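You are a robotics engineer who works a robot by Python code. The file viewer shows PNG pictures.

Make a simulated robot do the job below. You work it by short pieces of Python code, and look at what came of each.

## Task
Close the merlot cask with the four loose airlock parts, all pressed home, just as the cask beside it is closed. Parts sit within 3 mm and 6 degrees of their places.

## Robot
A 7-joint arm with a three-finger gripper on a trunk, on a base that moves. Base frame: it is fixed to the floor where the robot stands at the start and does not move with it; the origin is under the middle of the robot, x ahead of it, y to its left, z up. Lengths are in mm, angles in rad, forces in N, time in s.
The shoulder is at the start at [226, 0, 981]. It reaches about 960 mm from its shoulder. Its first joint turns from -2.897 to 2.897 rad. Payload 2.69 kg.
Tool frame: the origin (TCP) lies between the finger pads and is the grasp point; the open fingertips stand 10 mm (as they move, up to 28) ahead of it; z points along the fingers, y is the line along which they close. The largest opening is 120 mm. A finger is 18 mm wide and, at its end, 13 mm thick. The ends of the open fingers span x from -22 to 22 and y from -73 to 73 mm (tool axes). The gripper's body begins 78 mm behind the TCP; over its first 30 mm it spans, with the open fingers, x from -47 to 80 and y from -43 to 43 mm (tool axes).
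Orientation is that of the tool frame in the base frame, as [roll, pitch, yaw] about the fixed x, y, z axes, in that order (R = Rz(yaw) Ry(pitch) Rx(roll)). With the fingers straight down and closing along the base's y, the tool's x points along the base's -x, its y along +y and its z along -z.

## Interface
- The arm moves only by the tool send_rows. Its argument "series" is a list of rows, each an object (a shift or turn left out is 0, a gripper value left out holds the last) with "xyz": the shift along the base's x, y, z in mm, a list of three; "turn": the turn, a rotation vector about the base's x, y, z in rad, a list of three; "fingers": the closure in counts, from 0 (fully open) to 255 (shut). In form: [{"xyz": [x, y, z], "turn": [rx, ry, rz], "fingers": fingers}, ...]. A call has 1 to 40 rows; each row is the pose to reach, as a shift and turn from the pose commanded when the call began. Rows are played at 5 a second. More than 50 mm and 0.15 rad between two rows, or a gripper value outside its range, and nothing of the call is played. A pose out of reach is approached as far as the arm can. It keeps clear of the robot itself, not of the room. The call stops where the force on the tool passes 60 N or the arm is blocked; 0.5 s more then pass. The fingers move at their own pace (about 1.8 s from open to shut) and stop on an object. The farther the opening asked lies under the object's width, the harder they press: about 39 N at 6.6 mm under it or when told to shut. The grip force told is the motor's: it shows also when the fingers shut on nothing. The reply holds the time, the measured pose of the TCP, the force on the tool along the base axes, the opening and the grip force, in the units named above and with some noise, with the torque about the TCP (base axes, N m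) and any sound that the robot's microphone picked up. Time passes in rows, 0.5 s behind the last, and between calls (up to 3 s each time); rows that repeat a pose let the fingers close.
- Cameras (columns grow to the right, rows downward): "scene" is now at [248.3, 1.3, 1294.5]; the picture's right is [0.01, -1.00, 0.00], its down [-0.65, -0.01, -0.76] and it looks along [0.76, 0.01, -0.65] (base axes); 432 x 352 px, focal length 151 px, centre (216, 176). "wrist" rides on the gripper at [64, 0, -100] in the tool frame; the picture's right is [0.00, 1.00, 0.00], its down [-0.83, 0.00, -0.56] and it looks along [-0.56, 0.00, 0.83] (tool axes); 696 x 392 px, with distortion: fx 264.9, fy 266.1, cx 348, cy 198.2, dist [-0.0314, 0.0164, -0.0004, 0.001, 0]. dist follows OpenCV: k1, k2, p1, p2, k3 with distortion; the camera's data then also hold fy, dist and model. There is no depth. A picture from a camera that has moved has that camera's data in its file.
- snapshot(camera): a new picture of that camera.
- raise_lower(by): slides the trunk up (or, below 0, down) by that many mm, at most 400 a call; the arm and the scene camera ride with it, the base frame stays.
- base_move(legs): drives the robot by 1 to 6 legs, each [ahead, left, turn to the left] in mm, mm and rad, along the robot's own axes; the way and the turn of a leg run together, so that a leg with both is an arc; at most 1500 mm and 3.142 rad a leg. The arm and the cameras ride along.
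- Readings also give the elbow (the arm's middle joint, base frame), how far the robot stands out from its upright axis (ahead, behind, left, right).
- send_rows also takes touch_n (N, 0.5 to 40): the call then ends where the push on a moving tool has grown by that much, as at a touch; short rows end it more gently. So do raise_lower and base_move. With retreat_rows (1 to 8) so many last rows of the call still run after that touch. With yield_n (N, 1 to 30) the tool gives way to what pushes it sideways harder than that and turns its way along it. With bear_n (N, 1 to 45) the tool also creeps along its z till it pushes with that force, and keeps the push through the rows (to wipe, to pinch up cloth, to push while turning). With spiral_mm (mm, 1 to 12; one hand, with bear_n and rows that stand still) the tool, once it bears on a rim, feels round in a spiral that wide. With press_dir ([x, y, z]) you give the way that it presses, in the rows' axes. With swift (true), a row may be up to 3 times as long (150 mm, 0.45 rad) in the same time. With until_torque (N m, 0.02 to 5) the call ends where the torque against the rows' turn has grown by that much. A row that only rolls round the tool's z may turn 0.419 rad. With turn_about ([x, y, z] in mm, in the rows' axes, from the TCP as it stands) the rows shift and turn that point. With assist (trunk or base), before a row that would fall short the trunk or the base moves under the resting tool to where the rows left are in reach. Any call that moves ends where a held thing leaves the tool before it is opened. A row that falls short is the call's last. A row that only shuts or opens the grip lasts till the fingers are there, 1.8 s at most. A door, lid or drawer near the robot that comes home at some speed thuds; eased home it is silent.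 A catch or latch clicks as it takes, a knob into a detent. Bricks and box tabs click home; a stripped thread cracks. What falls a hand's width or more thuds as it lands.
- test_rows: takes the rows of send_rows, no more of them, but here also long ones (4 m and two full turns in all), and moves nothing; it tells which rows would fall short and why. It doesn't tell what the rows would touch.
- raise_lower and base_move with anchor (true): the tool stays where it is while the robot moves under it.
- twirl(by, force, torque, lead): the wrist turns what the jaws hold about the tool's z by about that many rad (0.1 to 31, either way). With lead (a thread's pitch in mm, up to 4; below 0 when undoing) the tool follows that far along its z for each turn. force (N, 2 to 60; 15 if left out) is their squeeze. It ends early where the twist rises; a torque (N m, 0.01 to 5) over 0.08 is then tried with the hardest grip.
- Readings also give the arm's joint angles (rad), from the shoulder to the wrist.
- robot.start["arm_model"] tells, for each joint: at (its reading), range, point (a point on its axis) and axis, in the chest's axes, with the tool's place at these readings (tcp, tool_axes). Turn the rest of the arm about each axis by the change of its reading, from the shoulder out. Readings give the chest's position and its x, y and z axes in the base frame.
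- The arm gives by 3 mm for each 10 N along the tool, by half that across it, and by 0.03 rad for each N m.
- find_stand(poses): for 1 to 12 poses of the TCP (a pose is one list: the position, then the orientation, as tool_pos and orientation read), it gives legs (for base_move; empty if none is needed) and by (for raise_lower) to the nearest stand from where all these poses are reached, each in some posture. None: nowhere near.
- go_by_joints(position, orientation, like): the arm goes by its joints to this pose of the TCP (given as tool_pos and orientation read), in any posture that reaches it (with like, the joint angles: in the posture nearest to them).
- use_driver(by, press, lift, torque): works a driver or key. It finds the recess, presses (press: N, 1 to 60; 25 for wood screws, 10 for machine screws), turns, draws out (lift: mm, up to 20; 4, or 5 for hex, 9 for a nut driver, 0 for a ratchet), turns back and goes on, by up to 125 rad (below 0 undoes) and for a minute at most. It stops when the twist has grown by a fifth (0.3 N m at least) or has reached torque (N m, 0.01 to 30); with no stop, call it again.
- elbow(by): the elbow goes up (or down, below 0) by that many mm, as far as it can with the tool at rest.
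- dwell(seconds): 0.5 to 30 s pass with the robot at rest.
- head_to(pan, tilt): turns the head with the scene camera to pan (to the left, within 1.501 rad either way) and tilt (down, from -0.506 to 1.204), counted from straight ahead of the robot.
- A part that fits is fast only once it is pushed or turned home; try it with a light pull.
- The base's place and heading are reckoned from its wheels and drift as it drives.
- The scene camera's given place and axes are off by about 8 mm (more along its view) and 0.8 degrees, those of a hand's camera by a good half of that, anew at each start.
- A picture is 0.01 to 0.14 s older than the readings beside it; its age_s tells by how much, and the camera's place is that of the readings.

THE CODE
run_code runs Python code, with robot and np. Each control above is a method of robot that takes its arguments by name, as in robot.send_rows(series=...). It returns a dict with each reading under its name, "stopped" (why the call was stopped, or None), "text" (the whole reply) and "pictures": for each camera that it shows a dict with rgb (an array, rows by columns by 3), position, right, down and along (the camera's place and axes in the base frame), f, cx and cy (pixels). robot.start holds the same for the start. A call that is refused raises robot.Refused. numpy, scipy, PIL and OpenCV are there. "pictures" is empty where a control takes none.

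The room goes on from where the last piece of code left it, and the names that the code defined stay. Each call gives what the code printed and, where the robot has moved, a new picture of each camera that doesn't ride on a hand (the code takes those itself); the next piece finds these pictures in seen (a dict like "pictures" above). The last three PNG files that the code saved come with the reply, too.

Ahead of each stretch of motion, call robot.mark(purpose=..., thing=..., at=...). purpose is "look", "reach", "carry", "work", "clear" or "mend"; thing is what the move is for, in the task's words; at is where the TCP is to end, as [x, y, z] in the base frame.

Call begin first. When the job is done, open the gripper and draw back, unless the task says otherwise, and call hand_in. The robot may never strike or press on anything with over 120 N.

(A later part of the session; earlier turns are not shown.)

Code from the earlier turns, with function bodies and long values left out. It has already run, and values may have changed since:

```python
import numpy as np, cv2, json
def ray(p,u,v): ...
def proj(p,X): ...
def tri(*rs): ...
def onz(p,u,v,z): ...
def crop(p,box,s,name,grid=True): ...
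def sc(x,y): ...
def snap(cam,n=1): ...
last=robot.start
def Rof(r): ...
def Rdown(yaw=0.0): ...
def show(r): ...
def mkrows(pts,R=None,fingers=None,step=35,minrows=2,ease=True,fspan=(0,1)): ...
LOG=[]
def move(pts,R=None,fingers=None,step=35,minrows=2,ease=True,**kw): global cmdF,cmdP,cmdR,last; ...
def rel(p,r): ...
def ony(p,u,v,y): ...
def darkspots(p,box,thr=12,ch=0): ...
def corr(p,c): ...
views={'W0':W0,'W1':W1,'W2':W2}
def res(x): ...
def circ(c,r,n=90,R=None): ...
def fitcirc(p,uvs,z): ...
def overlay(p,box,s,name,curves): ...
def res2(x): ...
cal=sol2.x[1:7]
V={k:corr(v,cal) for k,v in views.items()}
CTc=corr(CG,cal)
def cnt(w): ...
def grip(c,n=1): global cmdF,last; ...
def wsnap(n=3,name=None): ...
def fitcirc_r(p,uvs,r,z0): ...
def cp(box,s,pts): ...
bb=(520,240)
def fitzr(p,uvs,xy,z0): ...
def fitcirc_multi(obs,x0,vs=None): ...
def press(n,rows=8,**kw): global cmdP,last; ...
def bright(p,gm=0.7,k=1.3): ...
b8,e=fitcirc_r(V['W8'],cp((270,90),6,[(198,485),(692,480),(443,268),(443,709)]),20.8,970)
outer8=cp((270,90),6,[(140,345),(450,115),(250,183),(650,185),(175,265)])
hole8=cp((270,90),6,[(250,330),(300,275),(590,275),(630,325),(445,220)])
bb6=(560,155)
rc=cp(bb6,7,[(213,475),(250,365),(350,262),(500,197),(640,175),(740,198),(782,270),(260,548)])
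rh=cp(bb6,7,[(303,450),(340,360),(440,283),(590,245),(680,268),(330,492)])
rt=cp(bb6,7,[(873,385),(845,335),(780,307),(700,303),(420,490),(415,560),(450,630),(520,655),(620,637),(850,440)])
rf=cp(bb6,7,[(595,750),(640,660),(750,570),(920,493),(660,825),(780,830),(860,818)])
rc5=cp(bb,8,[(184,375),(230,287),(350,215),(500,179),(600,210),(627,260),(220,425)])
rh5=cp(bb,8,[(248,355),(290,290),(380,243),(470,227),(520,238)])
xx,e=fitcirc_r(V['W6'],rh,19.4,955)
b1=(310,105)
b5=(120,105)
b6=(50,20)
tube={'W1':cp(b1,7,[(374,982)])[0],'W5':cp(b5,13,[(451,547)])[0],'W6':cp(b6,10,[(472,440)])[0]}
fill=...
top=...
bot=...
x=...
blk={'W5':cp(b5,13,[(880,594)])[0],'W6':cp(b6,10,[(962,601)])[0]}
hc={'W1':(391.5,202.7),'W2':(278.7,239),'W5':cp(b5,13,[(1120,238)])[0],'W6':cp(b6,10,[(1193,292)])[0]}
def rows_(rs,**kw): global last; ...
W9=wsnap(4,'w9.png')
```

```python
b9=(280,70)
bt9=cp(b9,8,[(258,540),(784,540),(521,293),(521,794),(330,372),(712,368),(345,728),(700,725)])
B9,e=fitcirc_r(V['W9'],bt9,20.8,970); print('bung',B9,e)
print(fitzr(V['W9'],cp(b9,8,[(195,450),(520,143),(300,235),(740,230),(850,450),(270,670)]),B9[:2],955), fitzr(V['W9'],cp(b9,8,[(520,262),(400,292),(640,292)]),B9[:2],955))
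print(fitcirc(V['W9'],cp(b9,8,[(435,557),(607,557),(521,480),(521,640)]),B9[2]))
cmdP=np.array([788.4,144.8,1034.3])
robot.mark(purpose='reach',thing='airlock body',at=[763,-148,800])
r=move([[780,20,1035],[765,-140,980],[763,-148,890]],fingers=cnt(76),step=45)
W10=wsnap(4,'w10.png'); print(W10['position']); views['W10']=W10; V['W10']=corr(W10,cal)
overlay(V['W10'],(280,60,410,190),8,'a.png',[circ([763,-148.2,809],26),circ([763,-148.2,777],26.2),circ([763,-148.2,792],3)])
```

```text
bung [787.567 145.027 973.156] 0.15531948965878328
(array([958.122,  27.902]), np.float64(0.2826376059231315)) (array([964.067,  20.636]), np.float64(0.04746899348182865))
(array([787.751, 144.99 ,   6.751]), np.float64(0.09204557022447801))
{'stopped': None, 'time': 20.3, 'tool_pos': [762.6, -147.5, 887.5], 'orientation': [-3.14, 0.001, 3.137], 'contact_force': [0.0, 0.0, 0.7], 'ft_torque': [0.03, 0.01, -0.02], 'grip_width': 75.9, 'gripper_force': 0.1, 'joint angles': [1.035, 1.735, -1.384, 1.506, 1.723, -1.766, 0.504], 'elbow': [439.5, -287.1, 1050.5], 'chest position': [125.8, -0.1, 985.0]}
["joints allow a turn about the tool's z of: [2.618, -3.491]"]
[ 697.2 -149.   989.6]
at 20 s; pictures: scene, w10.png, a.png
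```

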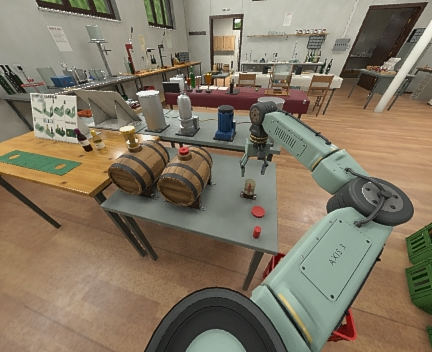

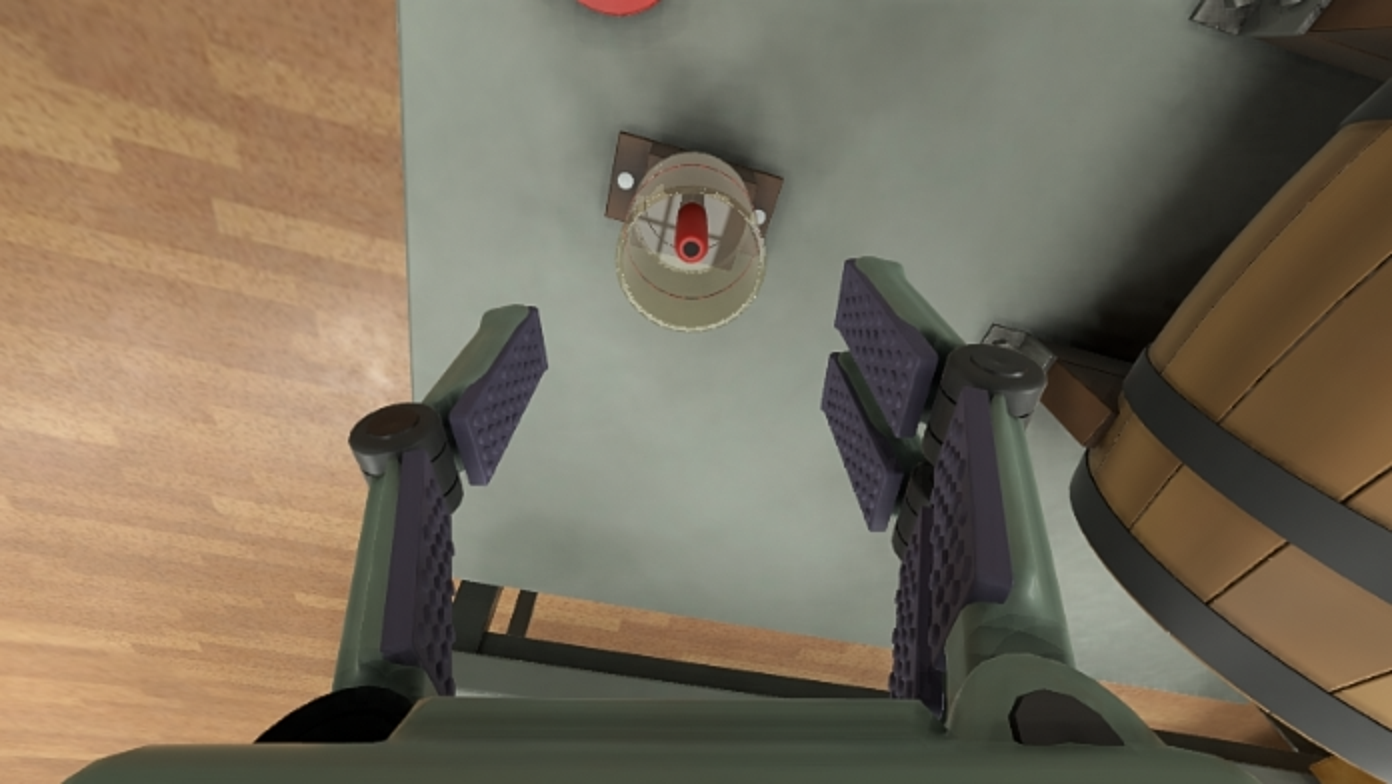

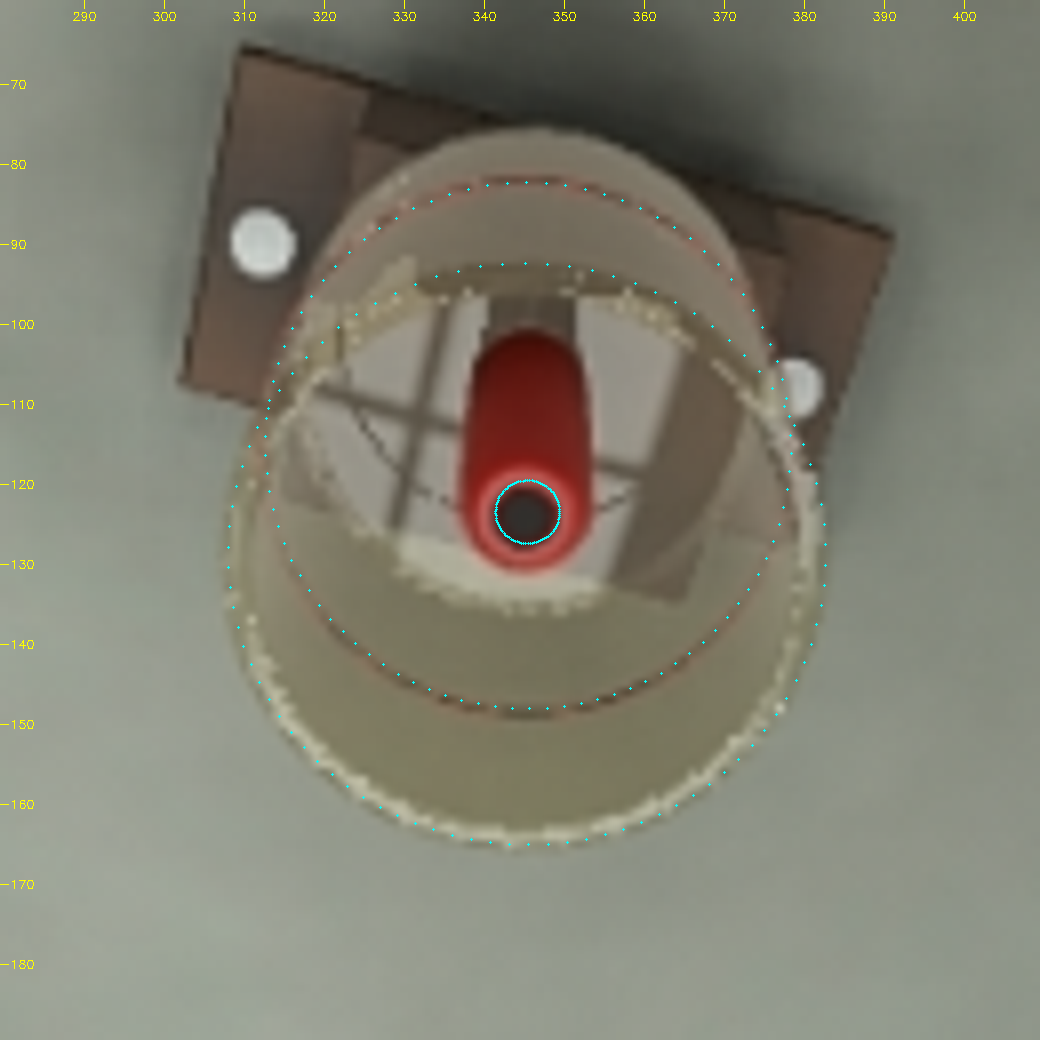

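```python
robot.mark(purpose='reach',thing='airlock body',at=[763.5,-148,797])
r=move([[763.7,-147.9,840],[763.7,-147.9,797]],fingers=cnt(66),step=25)
W11=wsnap(4,'w11.png'); print(W11['position']); views['W11']=W11; V['W11']=corr(W11,cal)
overlay(V['W11'],(250,90,440,290),5,'a.png',[circ([763,-148.2,809.5],26),circ([763,-148.2,777.5],26.2),circ([763,-148.2,792],3)])
```

```text
{'stopped': None, 'time': 21.7, 'tool_pos': [763.3, -149.5, 796.0], 'orientation': [-3.14, 0.001, 3.137], 'contact_force': [0.5, -0.2, 0.4], 'ft_torque': [-0.01, 0.02, 0.0], 'grip_width': 65.9, 'gripper_force': 0.0, 'joint angles': [1.054, 1.63, -1.499, 1.566, 1.628, -1.642, 0.52], 'elbow': [433.8, -296.1, 1000.8], 'chest position': [125.3, -0.6, 979.9]}
["joints allow a turn about the tool's z of: [2.443, -3.491]"]
[ 700.2 -149.6  895.4]
at 22 s; pictures: scene, w11.png, a.png
```

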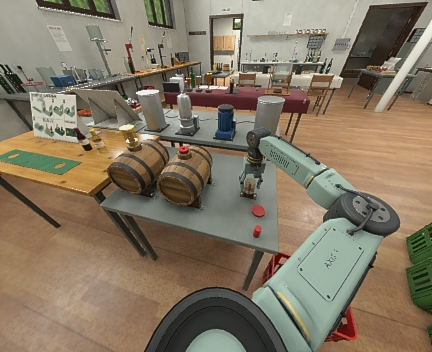

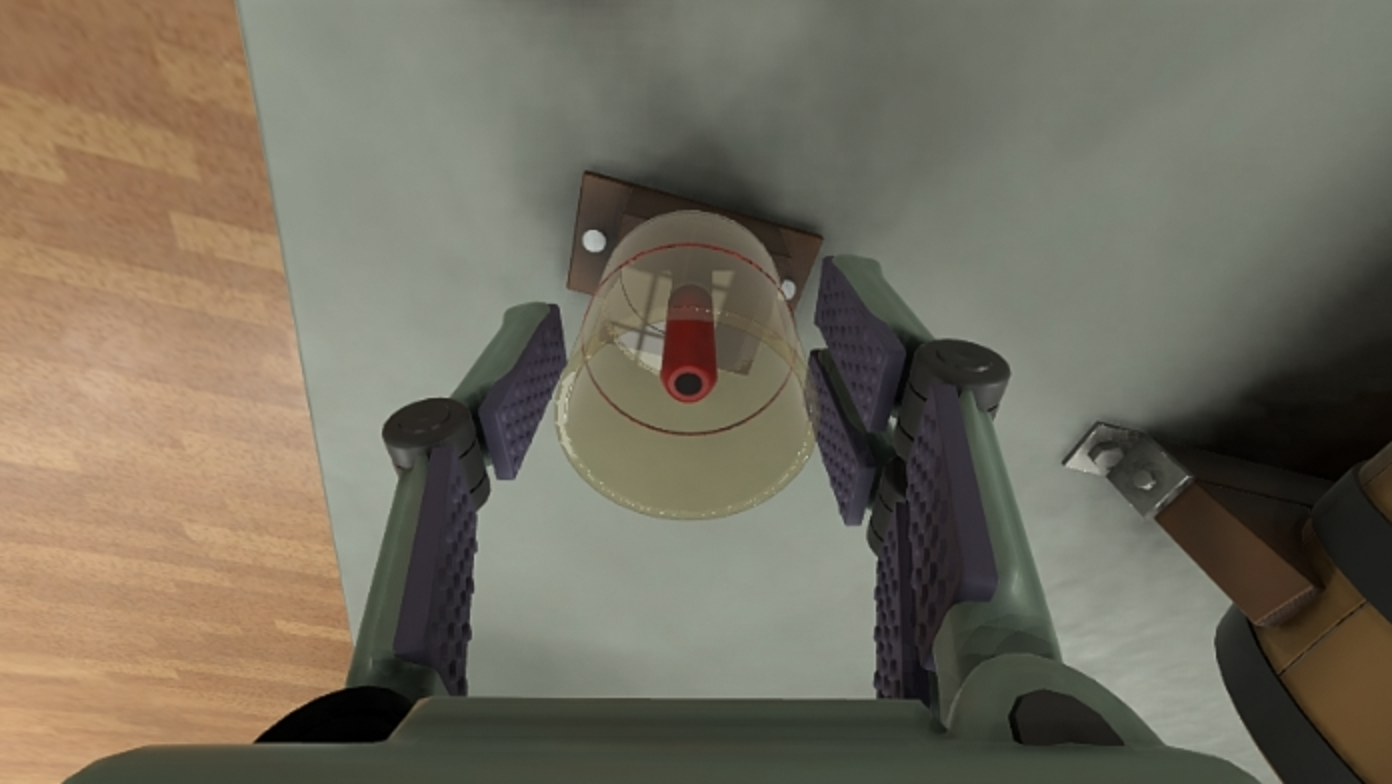

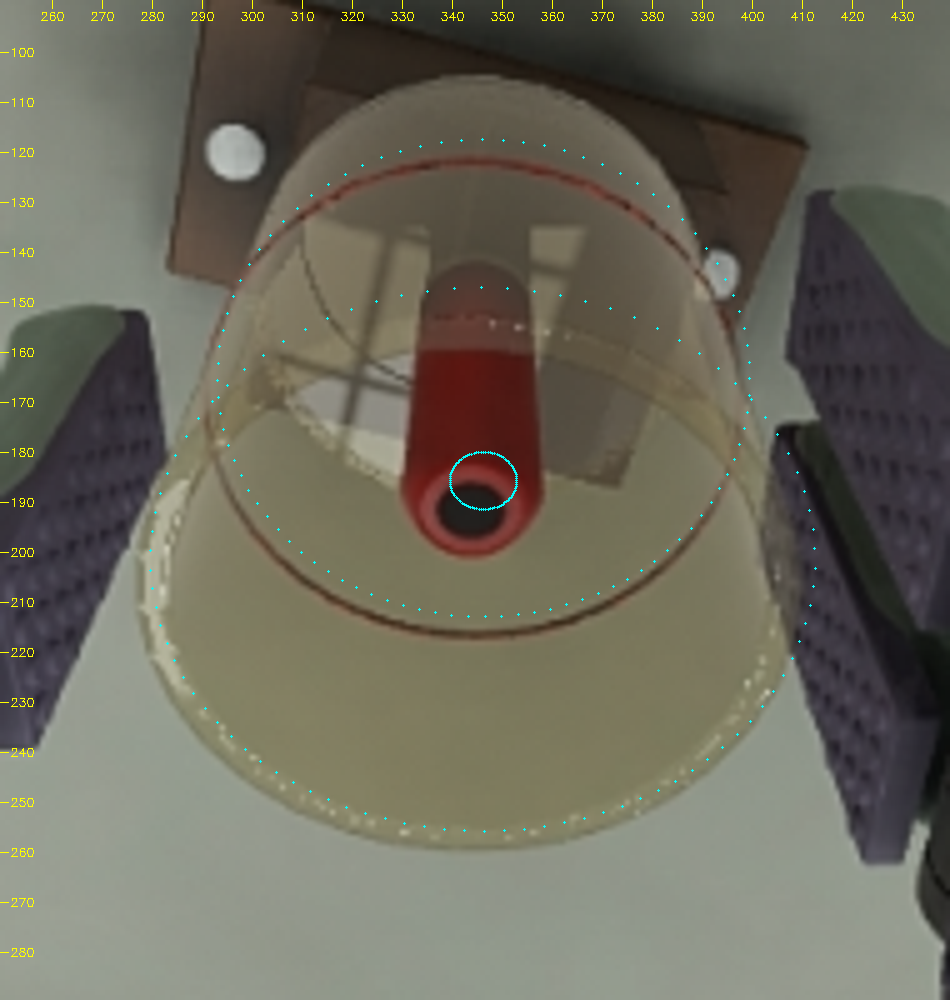

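```python
b11=(250,90)
fill11=cp(b11,5,[(207,410),(300,217),(472,161),(640,212),(742,405),(650,580),(477,635),(300,577)])
top11=cp(b11,5,[(135,570),(230,757),(478,851),(720,760),(797,655),(478,313),(190,430)])
ft=fitcirc_r(CTc,fill11,26.3,20); tt=fitcirc_r(CTc,top11,26,-12); print(ft,tt)
print(onz(CTc,*cp(b11,5,[(471,510)])[0],ft[0][2]-15))
print(fitcirc_r(CTc,cp(b11,5,[(480,73),(350,115),(610,118),(270,220),(685,215)]),26,48))
```

```text
(array([ 0.732,  0.793, 16.793]), np.float64(0.1543746694542243)) (array([  1.316,   0.863, -15.25 ]), np.float64(0.49619894387335606))
[0.343 0.507 1.793]
(array([-0.234,  1.021, 50.029]), np.float64(0.17010585060183558))
at 22 s; pictures: none, as the robot has not moved
```

```python
r=rows_([{'xyz':[-0.4,0.5,0],'fingers':cnt(54)},{'xyz':[-0.4,0.5,0],'fingers':cnt(43)},{'xyz':[-0.4,0.5,0],'fingers':cnt(43)},{'xyz':[-0.4,0.5,0],'fingers':cnt(43)}])
cmdP=cmdP+[-0.4,0.5,0]
if r['gripper_force']>20:
    robot.mark(purpose='carry',thing='airlock body',at=[788,145,1020])
    r=move([cmdP+[0,0,45]],step=10,touch_n=15)
W12=wsnap(4,'w12.png'); print(W12['position']); views['W12']=W12; V['W12']=corr(W12,cal)
crop(W12,(250,80,440,280),5,'a.png')
S=snap('scene',4); crop(S,(220,140,290,215),14,'b.png')
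```

```text
{'stopped': None, 'time': 23.2, 'tool_pos': [763.8, -147.7, 795.0], 'orientation': [-3.14, 0.001, 3.137], 'contact_force': [-0.1, -1.3, 0.4], 'ft_torque': [-0.02, 0.0, -0.01], 'grip_width': 50.0, 'gripper_force': 37.2, 'joint angles': [1.052, 1.63, -1.497, 1.567, 1.628, -1.644, 0.522], 'elbow': [433.8, -296.1, 1000.8], 'chest position': [125.4, -0.6, 979.8]}
['mean force: [0.41, -0.18, -0.08]', "joints allow a turn about the tool's z of: [2.443, -3.491]"]
{'stopped': None, 'time': 25.4, 'tool_pos': [764.7, -147.8, 841.1], 'orientation': [-3.14, 0.001, 3.137], 'contact_force': [-0.6, 0.1, -0.3], 'ft_torque': [0.0, 0.01, 0.0], 'grip_width': 50.0, 'gripper_force': 36.9, 'joint angles': [1.047, 1.686, -1.443, 1.541, 1.681, -1.702, 0.511], 'elbow': [434.3, -292.6, 1024.4], 'chest position': [126.2, 0.7, 979.5]}
["joints allow a turn about the tool's z of: [2.443, -3.491]"]
[ 698.7 -149.4  940.3]
at 25 s; pictures: scene, w12.png, a.png, b.png
```

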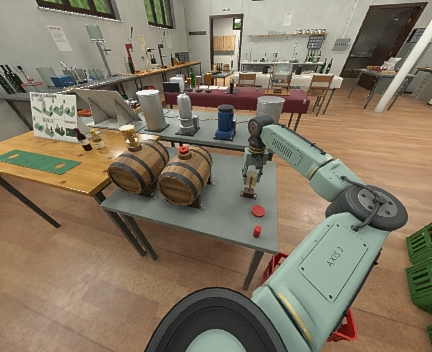

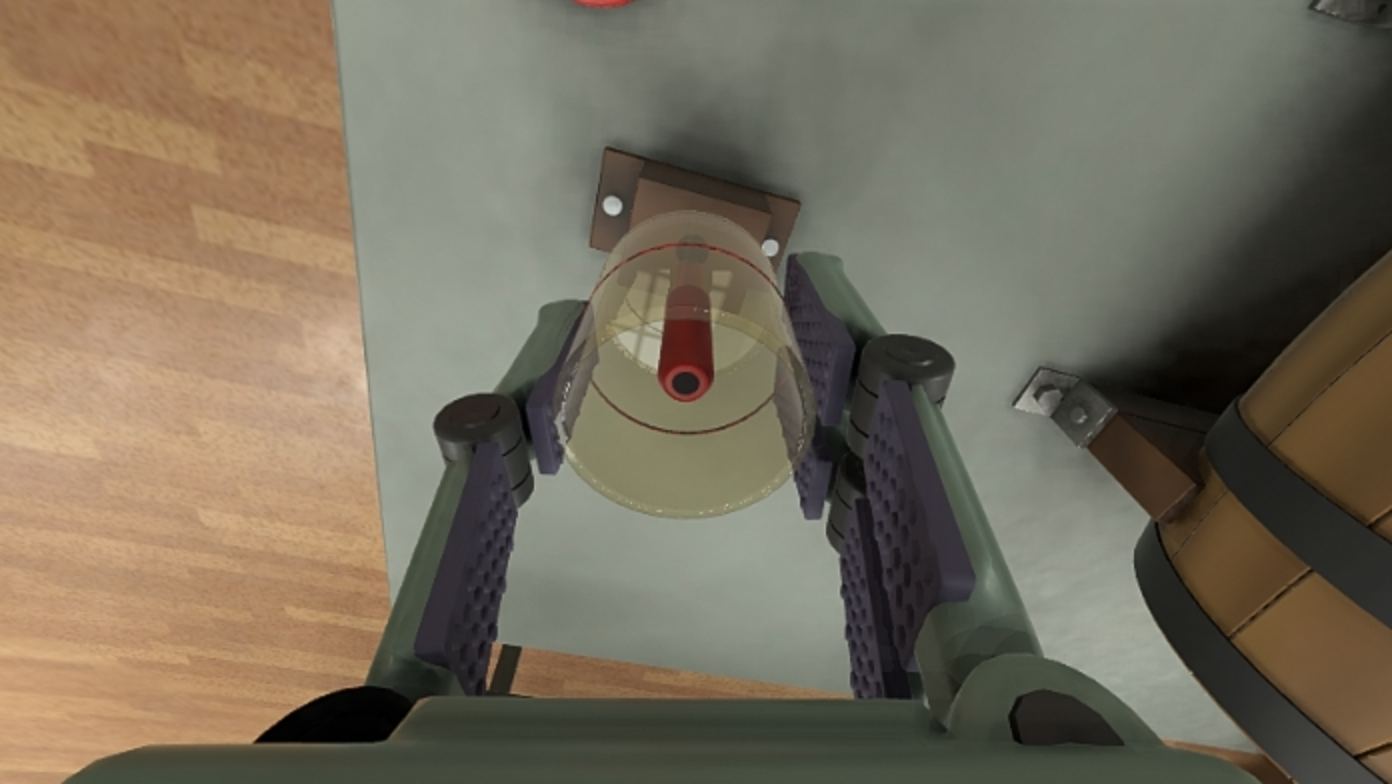

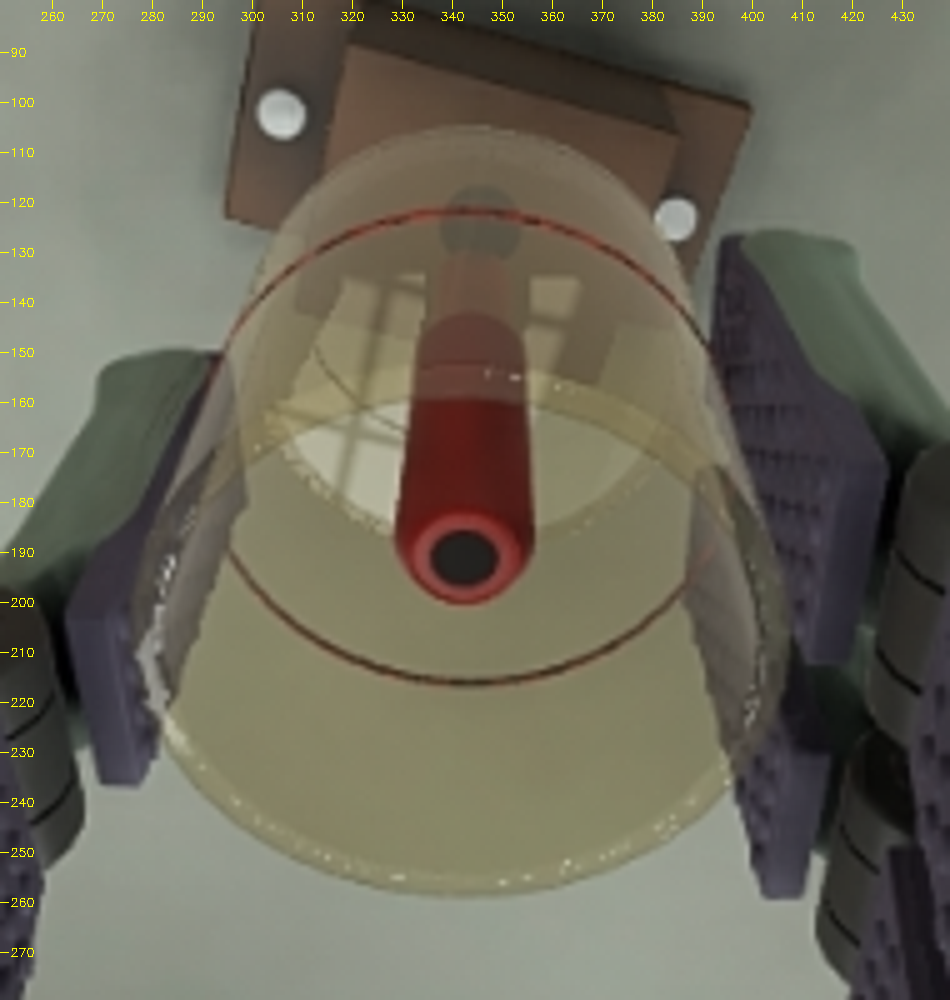

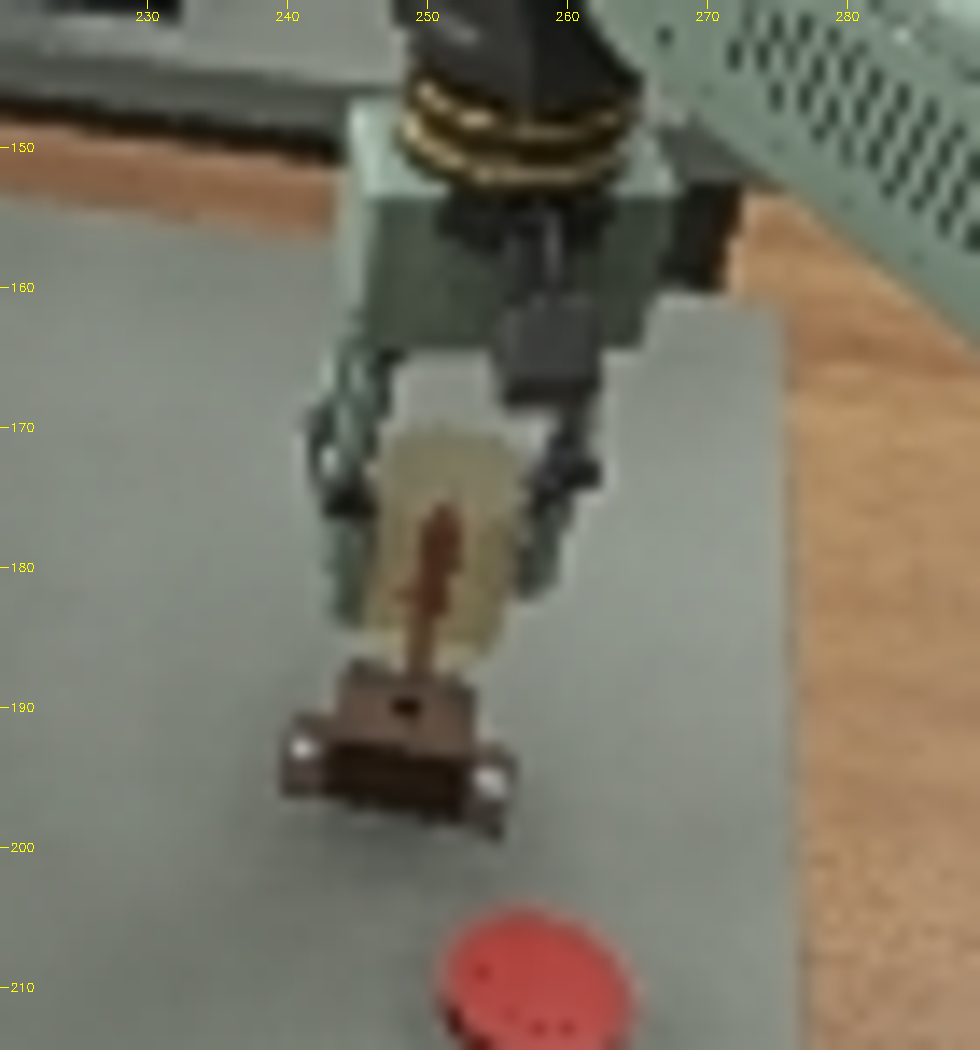

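```python
b12=(250,80)
print('fill',fitcirc_r(CTc,cp(b12,5,[(222,358),(310,258),(470,209),(630,262),(712,352),(650,622),(470,683),(290,620)]),26.3,20))
print('bot',fitcirc_r(CTc,cp(b12,5,[(478,124),(350,163),(605,166),(270,265),(680,262)]),26,48))
print('tube',onz(CTc,*cp(b12,5,[(464,557)])[0],1.8))
for z in (65,70,75,80): print(z,proj(CTc,[[0.3+4.5,0.5,z],[0.3,0.5,z]]))
r=move([[764,-146,980],[778,-20,1072],[788.2,145,1075],[788.2,145,1064]],step=45)
W13=wsnap(4,'w13.png'); print(W13['position']); views['W13']=W13; V['W13']=corr(W13,cal)
crop(W13,(290,70,400,180),9,'a.png')
```

```text
fill (array([ 0.416,  0.236, 17.663]), np.float64(0.16355360747290248))
bot (array([-0.492,  0.701, 50.963]), np.float64(0.07991664548859134))
tube [ 0.657 -0.117  1.8  ]
65 [[344.457 131.914]
 [344.489 138.665]]
70 [[344.502 129.211]
 [344.533 135.838]]
75 [[344.546 126.635]
 [344.575 133.143]]
80 [[344.587 124.178]
 [344.615 130.57 ]]
{'stopped': None, 'time': 28.4, 'tool_pos': [787.7, 145.1, 1062.2], 'orientation': [-3.139, 0.001, 3.137], 'contact_force': [-1.1, -0.3, -1.0], 'ft_torque': [-0.02, -0.02, 0.0], 'grip_width': 50.0, 'gripper_force': 36.9, 'joint angles': [0.33, 2.039, -1.379, 1.033, 1.897, -1.96, 0.817], 'elbow': [538.9, -70.2, 1154.7], 'chest position': [125.3, 0.4, 984.3]}
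["joints allow a turn about the tool's z of: [2.094, -3.84]"]
[ 724.1  144.6 1163.2]
at 28 s; pictures: scene, w13.png, a.png
```

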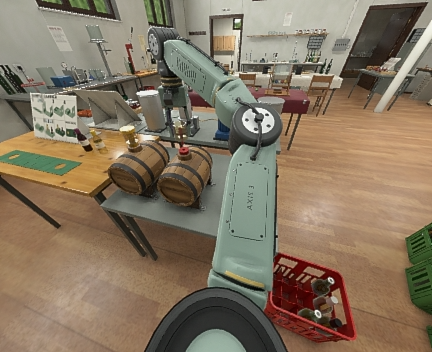

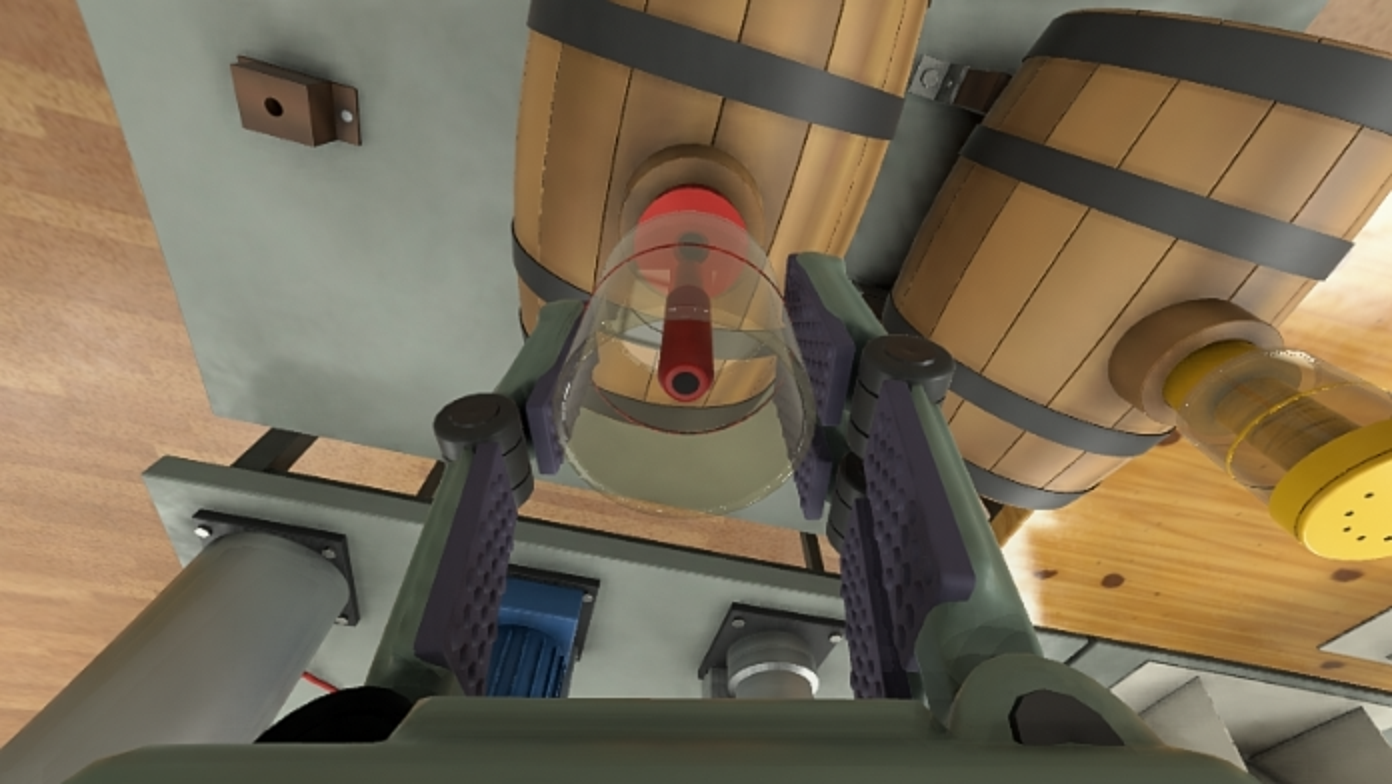

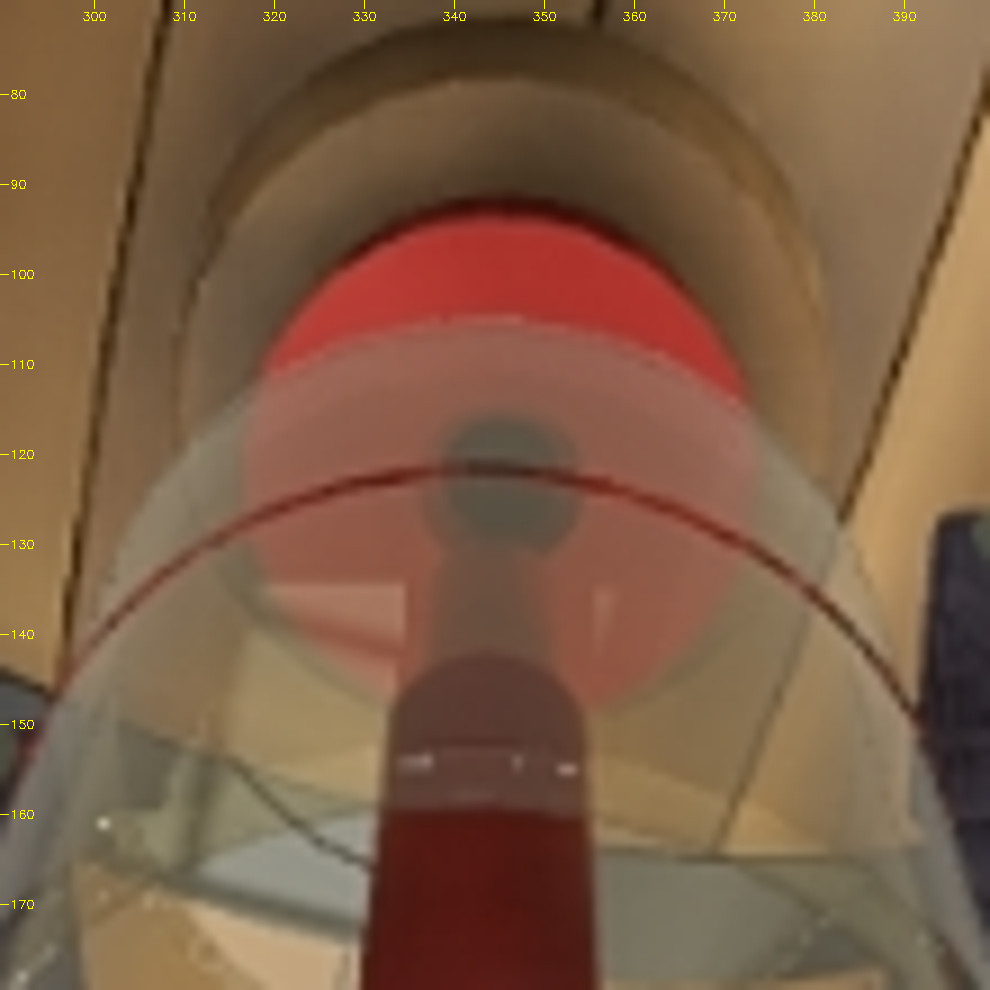

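```python
b13=(290,70)
bt13=cp(b13,9,[(242,460),(762,460),(500,212),(330,280),(680,290),(265,370),(745,385),(290,620),(680,660)])
print('W13',fitcirc_r(CTc,bt13,20.8,92),fitcirc_r(CTc,bt13,21,92), fitcirc(CTc,bt13,92))
print('bore',onz(CTc,*cp(b13,9,[(500,487)])[0],92))
print('W9',fitcirc_r(CTc,bt9,20.8,62), fitcirc(CTc,bt9,63))
print(fitcirc_r(V['W13'],bt13,20.8,970))
```

```text
W13 (array([ 1.866,  0.923, 89.971]), np.float64(0.2650539888178969)) (array([ 1.266,  0.915, 91.78 ]), np.float64(0.26760261004357844)) (array([ 1.194,  0.915, 21.023]), np.float64(0.2681797086906883))
bore [ 1.218  0.76  92.   ]
W9 (array([ 0.978,  0.647, 61.971]), np.float64(0.1513237827795315)) (array([ 0.571,  0.64 , 20.933]), np.float64(0.15269439924842843))
(array([787.614, 145.038, 973.495]), np.float64(0.2709919611417426))
at 28 s; pictures: none, as the robot has not moved
```

```python
robot.mark(purpose='carry',thing='airlock body',at=[787.6,145,1021])
r=move([[787.3,145.2,1056],[787.3,145.2,1050],[787.3,145.2,1016]],step=6,ease=False,touch_n=8)
W14=wsnap(3,'w14.png'); print(W14['position']); views['W14']=W14; V['W14']=corr(W14,cal)
crop(W14,(290,70,400,180),9,'a.png')
```

```text
{'stopped': None, 'time': 30.7, 'tool_pos': [788.0, 145.1, 1016.0], 'orientation': [3.14, 0.009, 3.139], 'contact_force': [3.4, 2.4, 2.2], 'ft_torque': [0.1, -0.21, -0.02], 'grip_width': 50.0, 'gripper_force': 36.9, 'joint angles': [0.394, 1.976, -1.389, 1.18, 1.885, -1.874, 0.874], 'elbow': [543.0, -92.8, 1132.2], 'chest position': [125.3, 0.4, 984.2]}
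["joints allow a turn about the tool's z of: [2.094, -3.84]"]
[ 723.5  143.5 1115. ]
at 31 s; pictures: scene, w14.png, a.png
```

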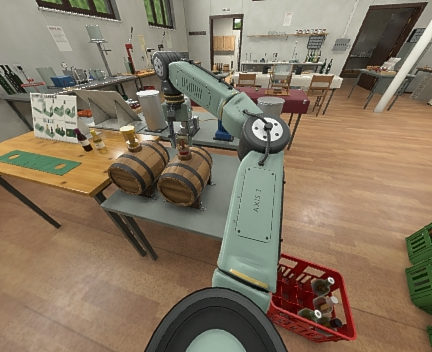

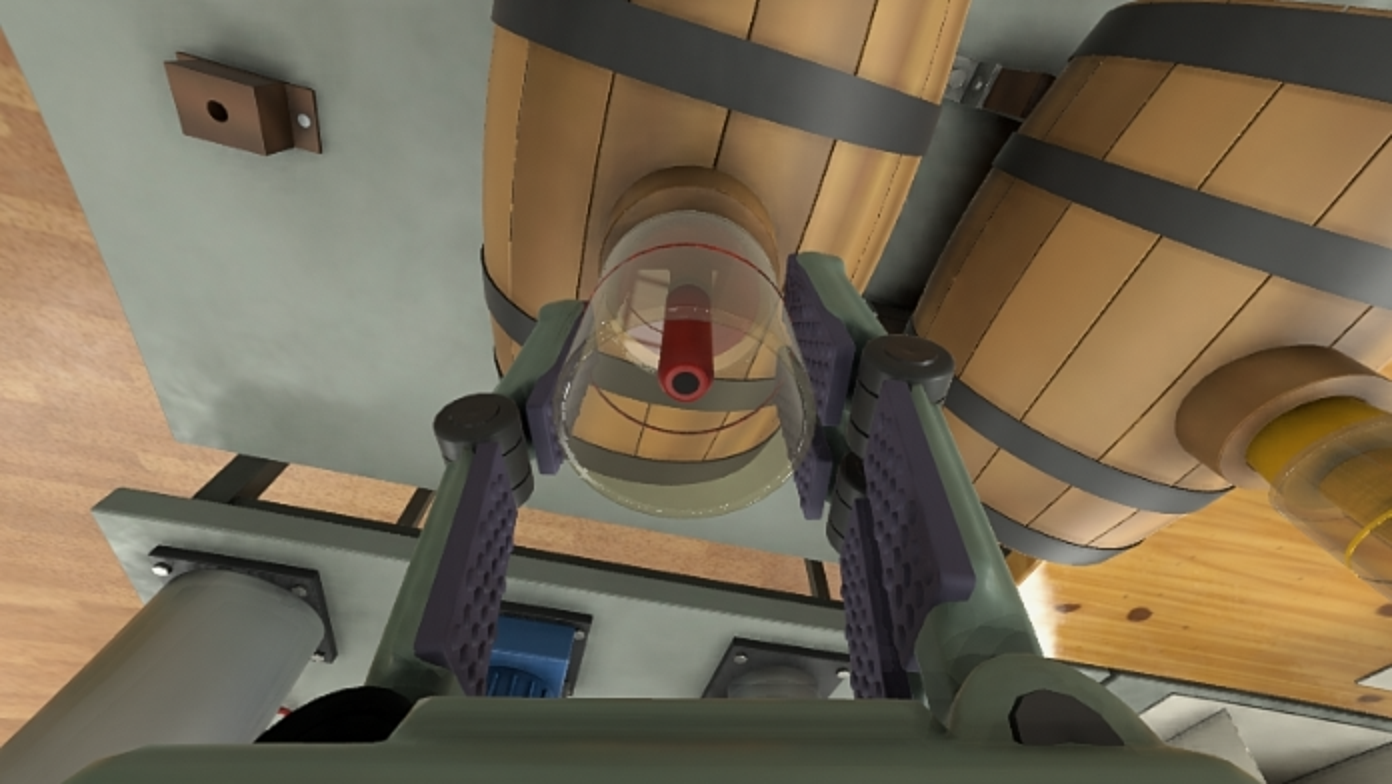

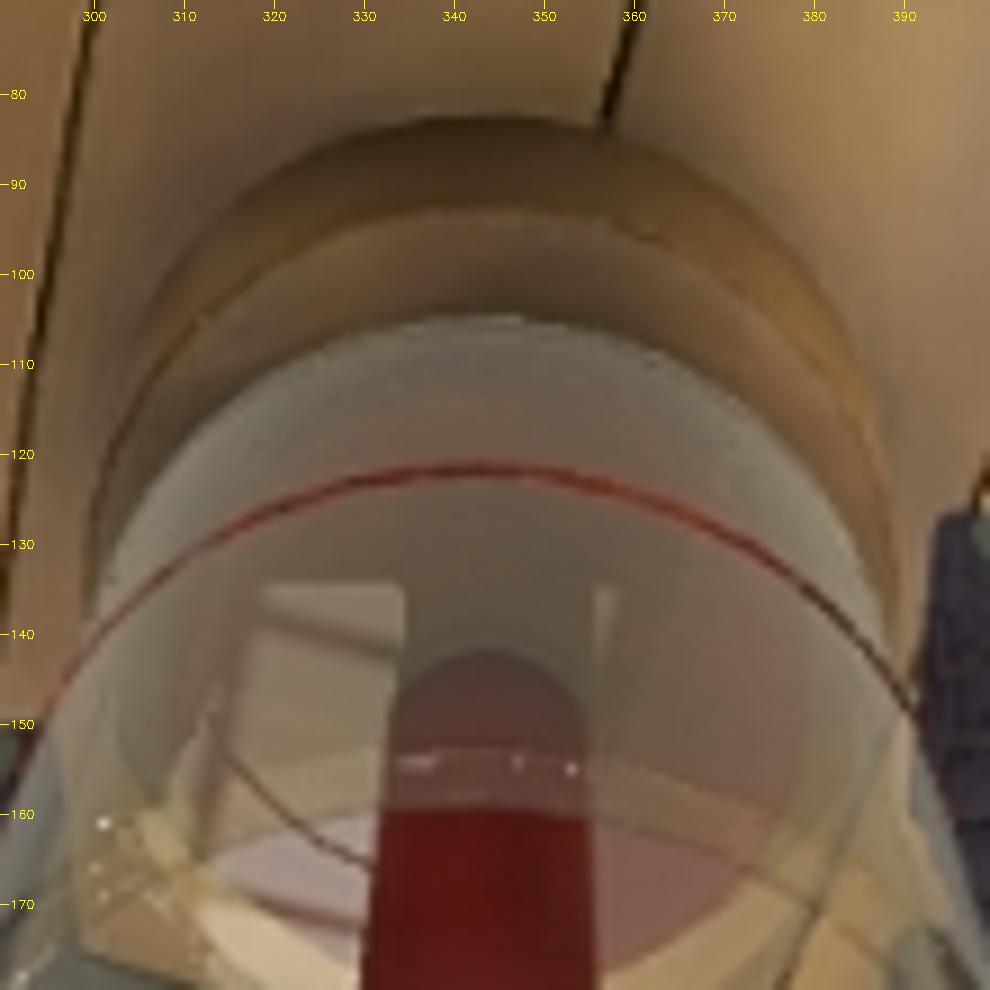

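```python
robot.mark(purpose='work',thing='airlock body',at=[788,145,1014])
r=rows_([{'xyz':[0.8,0.6,0]}]*8,bear_n=28)
W15=wsnap(3,'w15.png'); print(W15['position']); views['W15']=W15; V['W15']=corr(W15,cal)
crop(W15,(290,70,400,180),9,'a.png')
```

```text
{'stopped': None, 'time': 32.5, 'tool_pos': [788.4, 144.2, 1013.7], 'orientation': [3.14, 0.017, 3.137], 'contact_force': [6.0, -2.2, 25.5], 'ft_torque': [-0.11, -0.23, 0.04], 'grip_width': 50.6, 'gripper_force': 36.9, 'joint angles': [0.398, 1.967, -1.384, 1.19, 1.873, -1.868, 0.881], 'elbow': [541.0, -94.6, 1128.6], 'chest position': [123.4, -0.1, 984.3]}
['mean force: [6.05, -0.81, 24.74]', "joints allow a turn about the tool's z of: [2.094, -3.84]", 'heard: snap']
[ 721.7  144.3 1112.1]
at 33 s; pictures: scene, w15.png, a.png
```

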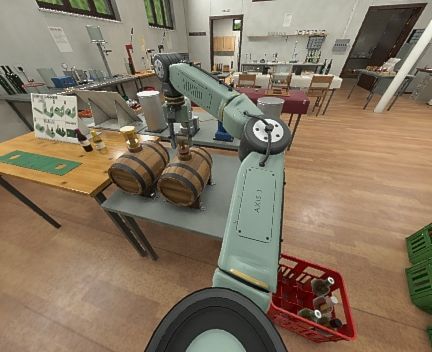

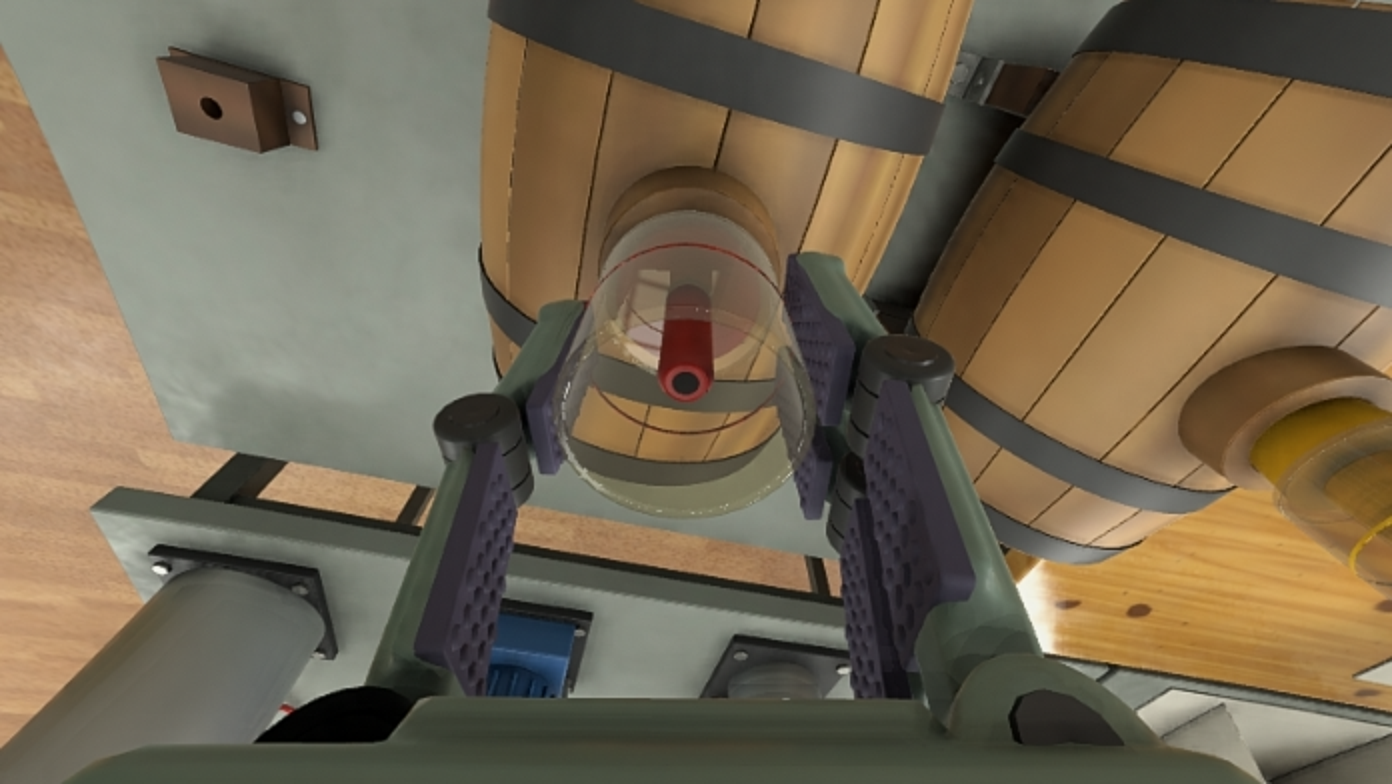

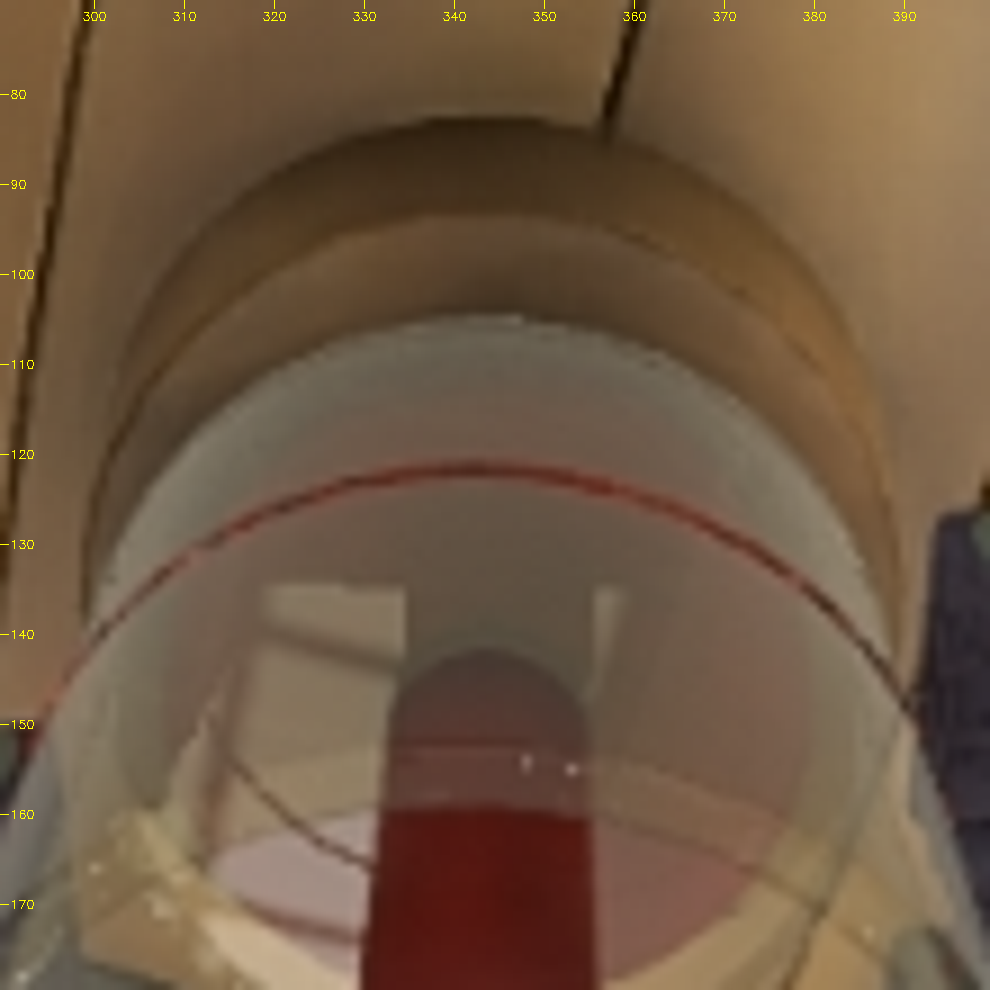

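```python
robot.mark(purpose='clear',thing='airlock body',at=[788,145,1075])
r=rows_([{'xyz':[0,0,5]},{'xyz':[0,0,10]},{'xyz':[0,0,11],'fingers':cnt(66)},{'xyz':[0,0,11],'fingers':cnt(66)},{'xyz':[0,0,18]},{'xyz':[0,0,36]},{'xyz':[0,0,58]},{'xyz':[0,0,74]}])
W16=wsnap(4,'w16.png'); print(W16['position']); views['W16']=W16; V['W16']=corr(W16,cal)
crop(W16,(280,70,410,200),8,'a.png')
crop(W16,(540,130,696,290),6,'b.png')
```

```text
{'stopped': None, 'time': 34.8, 'tool_pos': [786.7, 146.5, 1075.6], 'orientation': [-3.141, -0.002, 3.137], 'contact_force': [0.9, -0.8, -1.0], 'ft_torque': [-0.02, 0.0, 0.0], 'grip_width': 66.4, 'gripper_force': 0.0, 'joint angles': [0.316, 2.053, -1.374, 1.0, 1.901, -1.981, 0.806], 'elbow': [539.3, -63.2, 1158.1], 'chest position': [125.7, -0.0, 983.7]}
["joints allow a turn about the tool's z of: [2.094, -3.665]"]
[ 722.9  145.2 1173.8]
at 35 s; pictures: scene, w16.png, a.png, b.png
```

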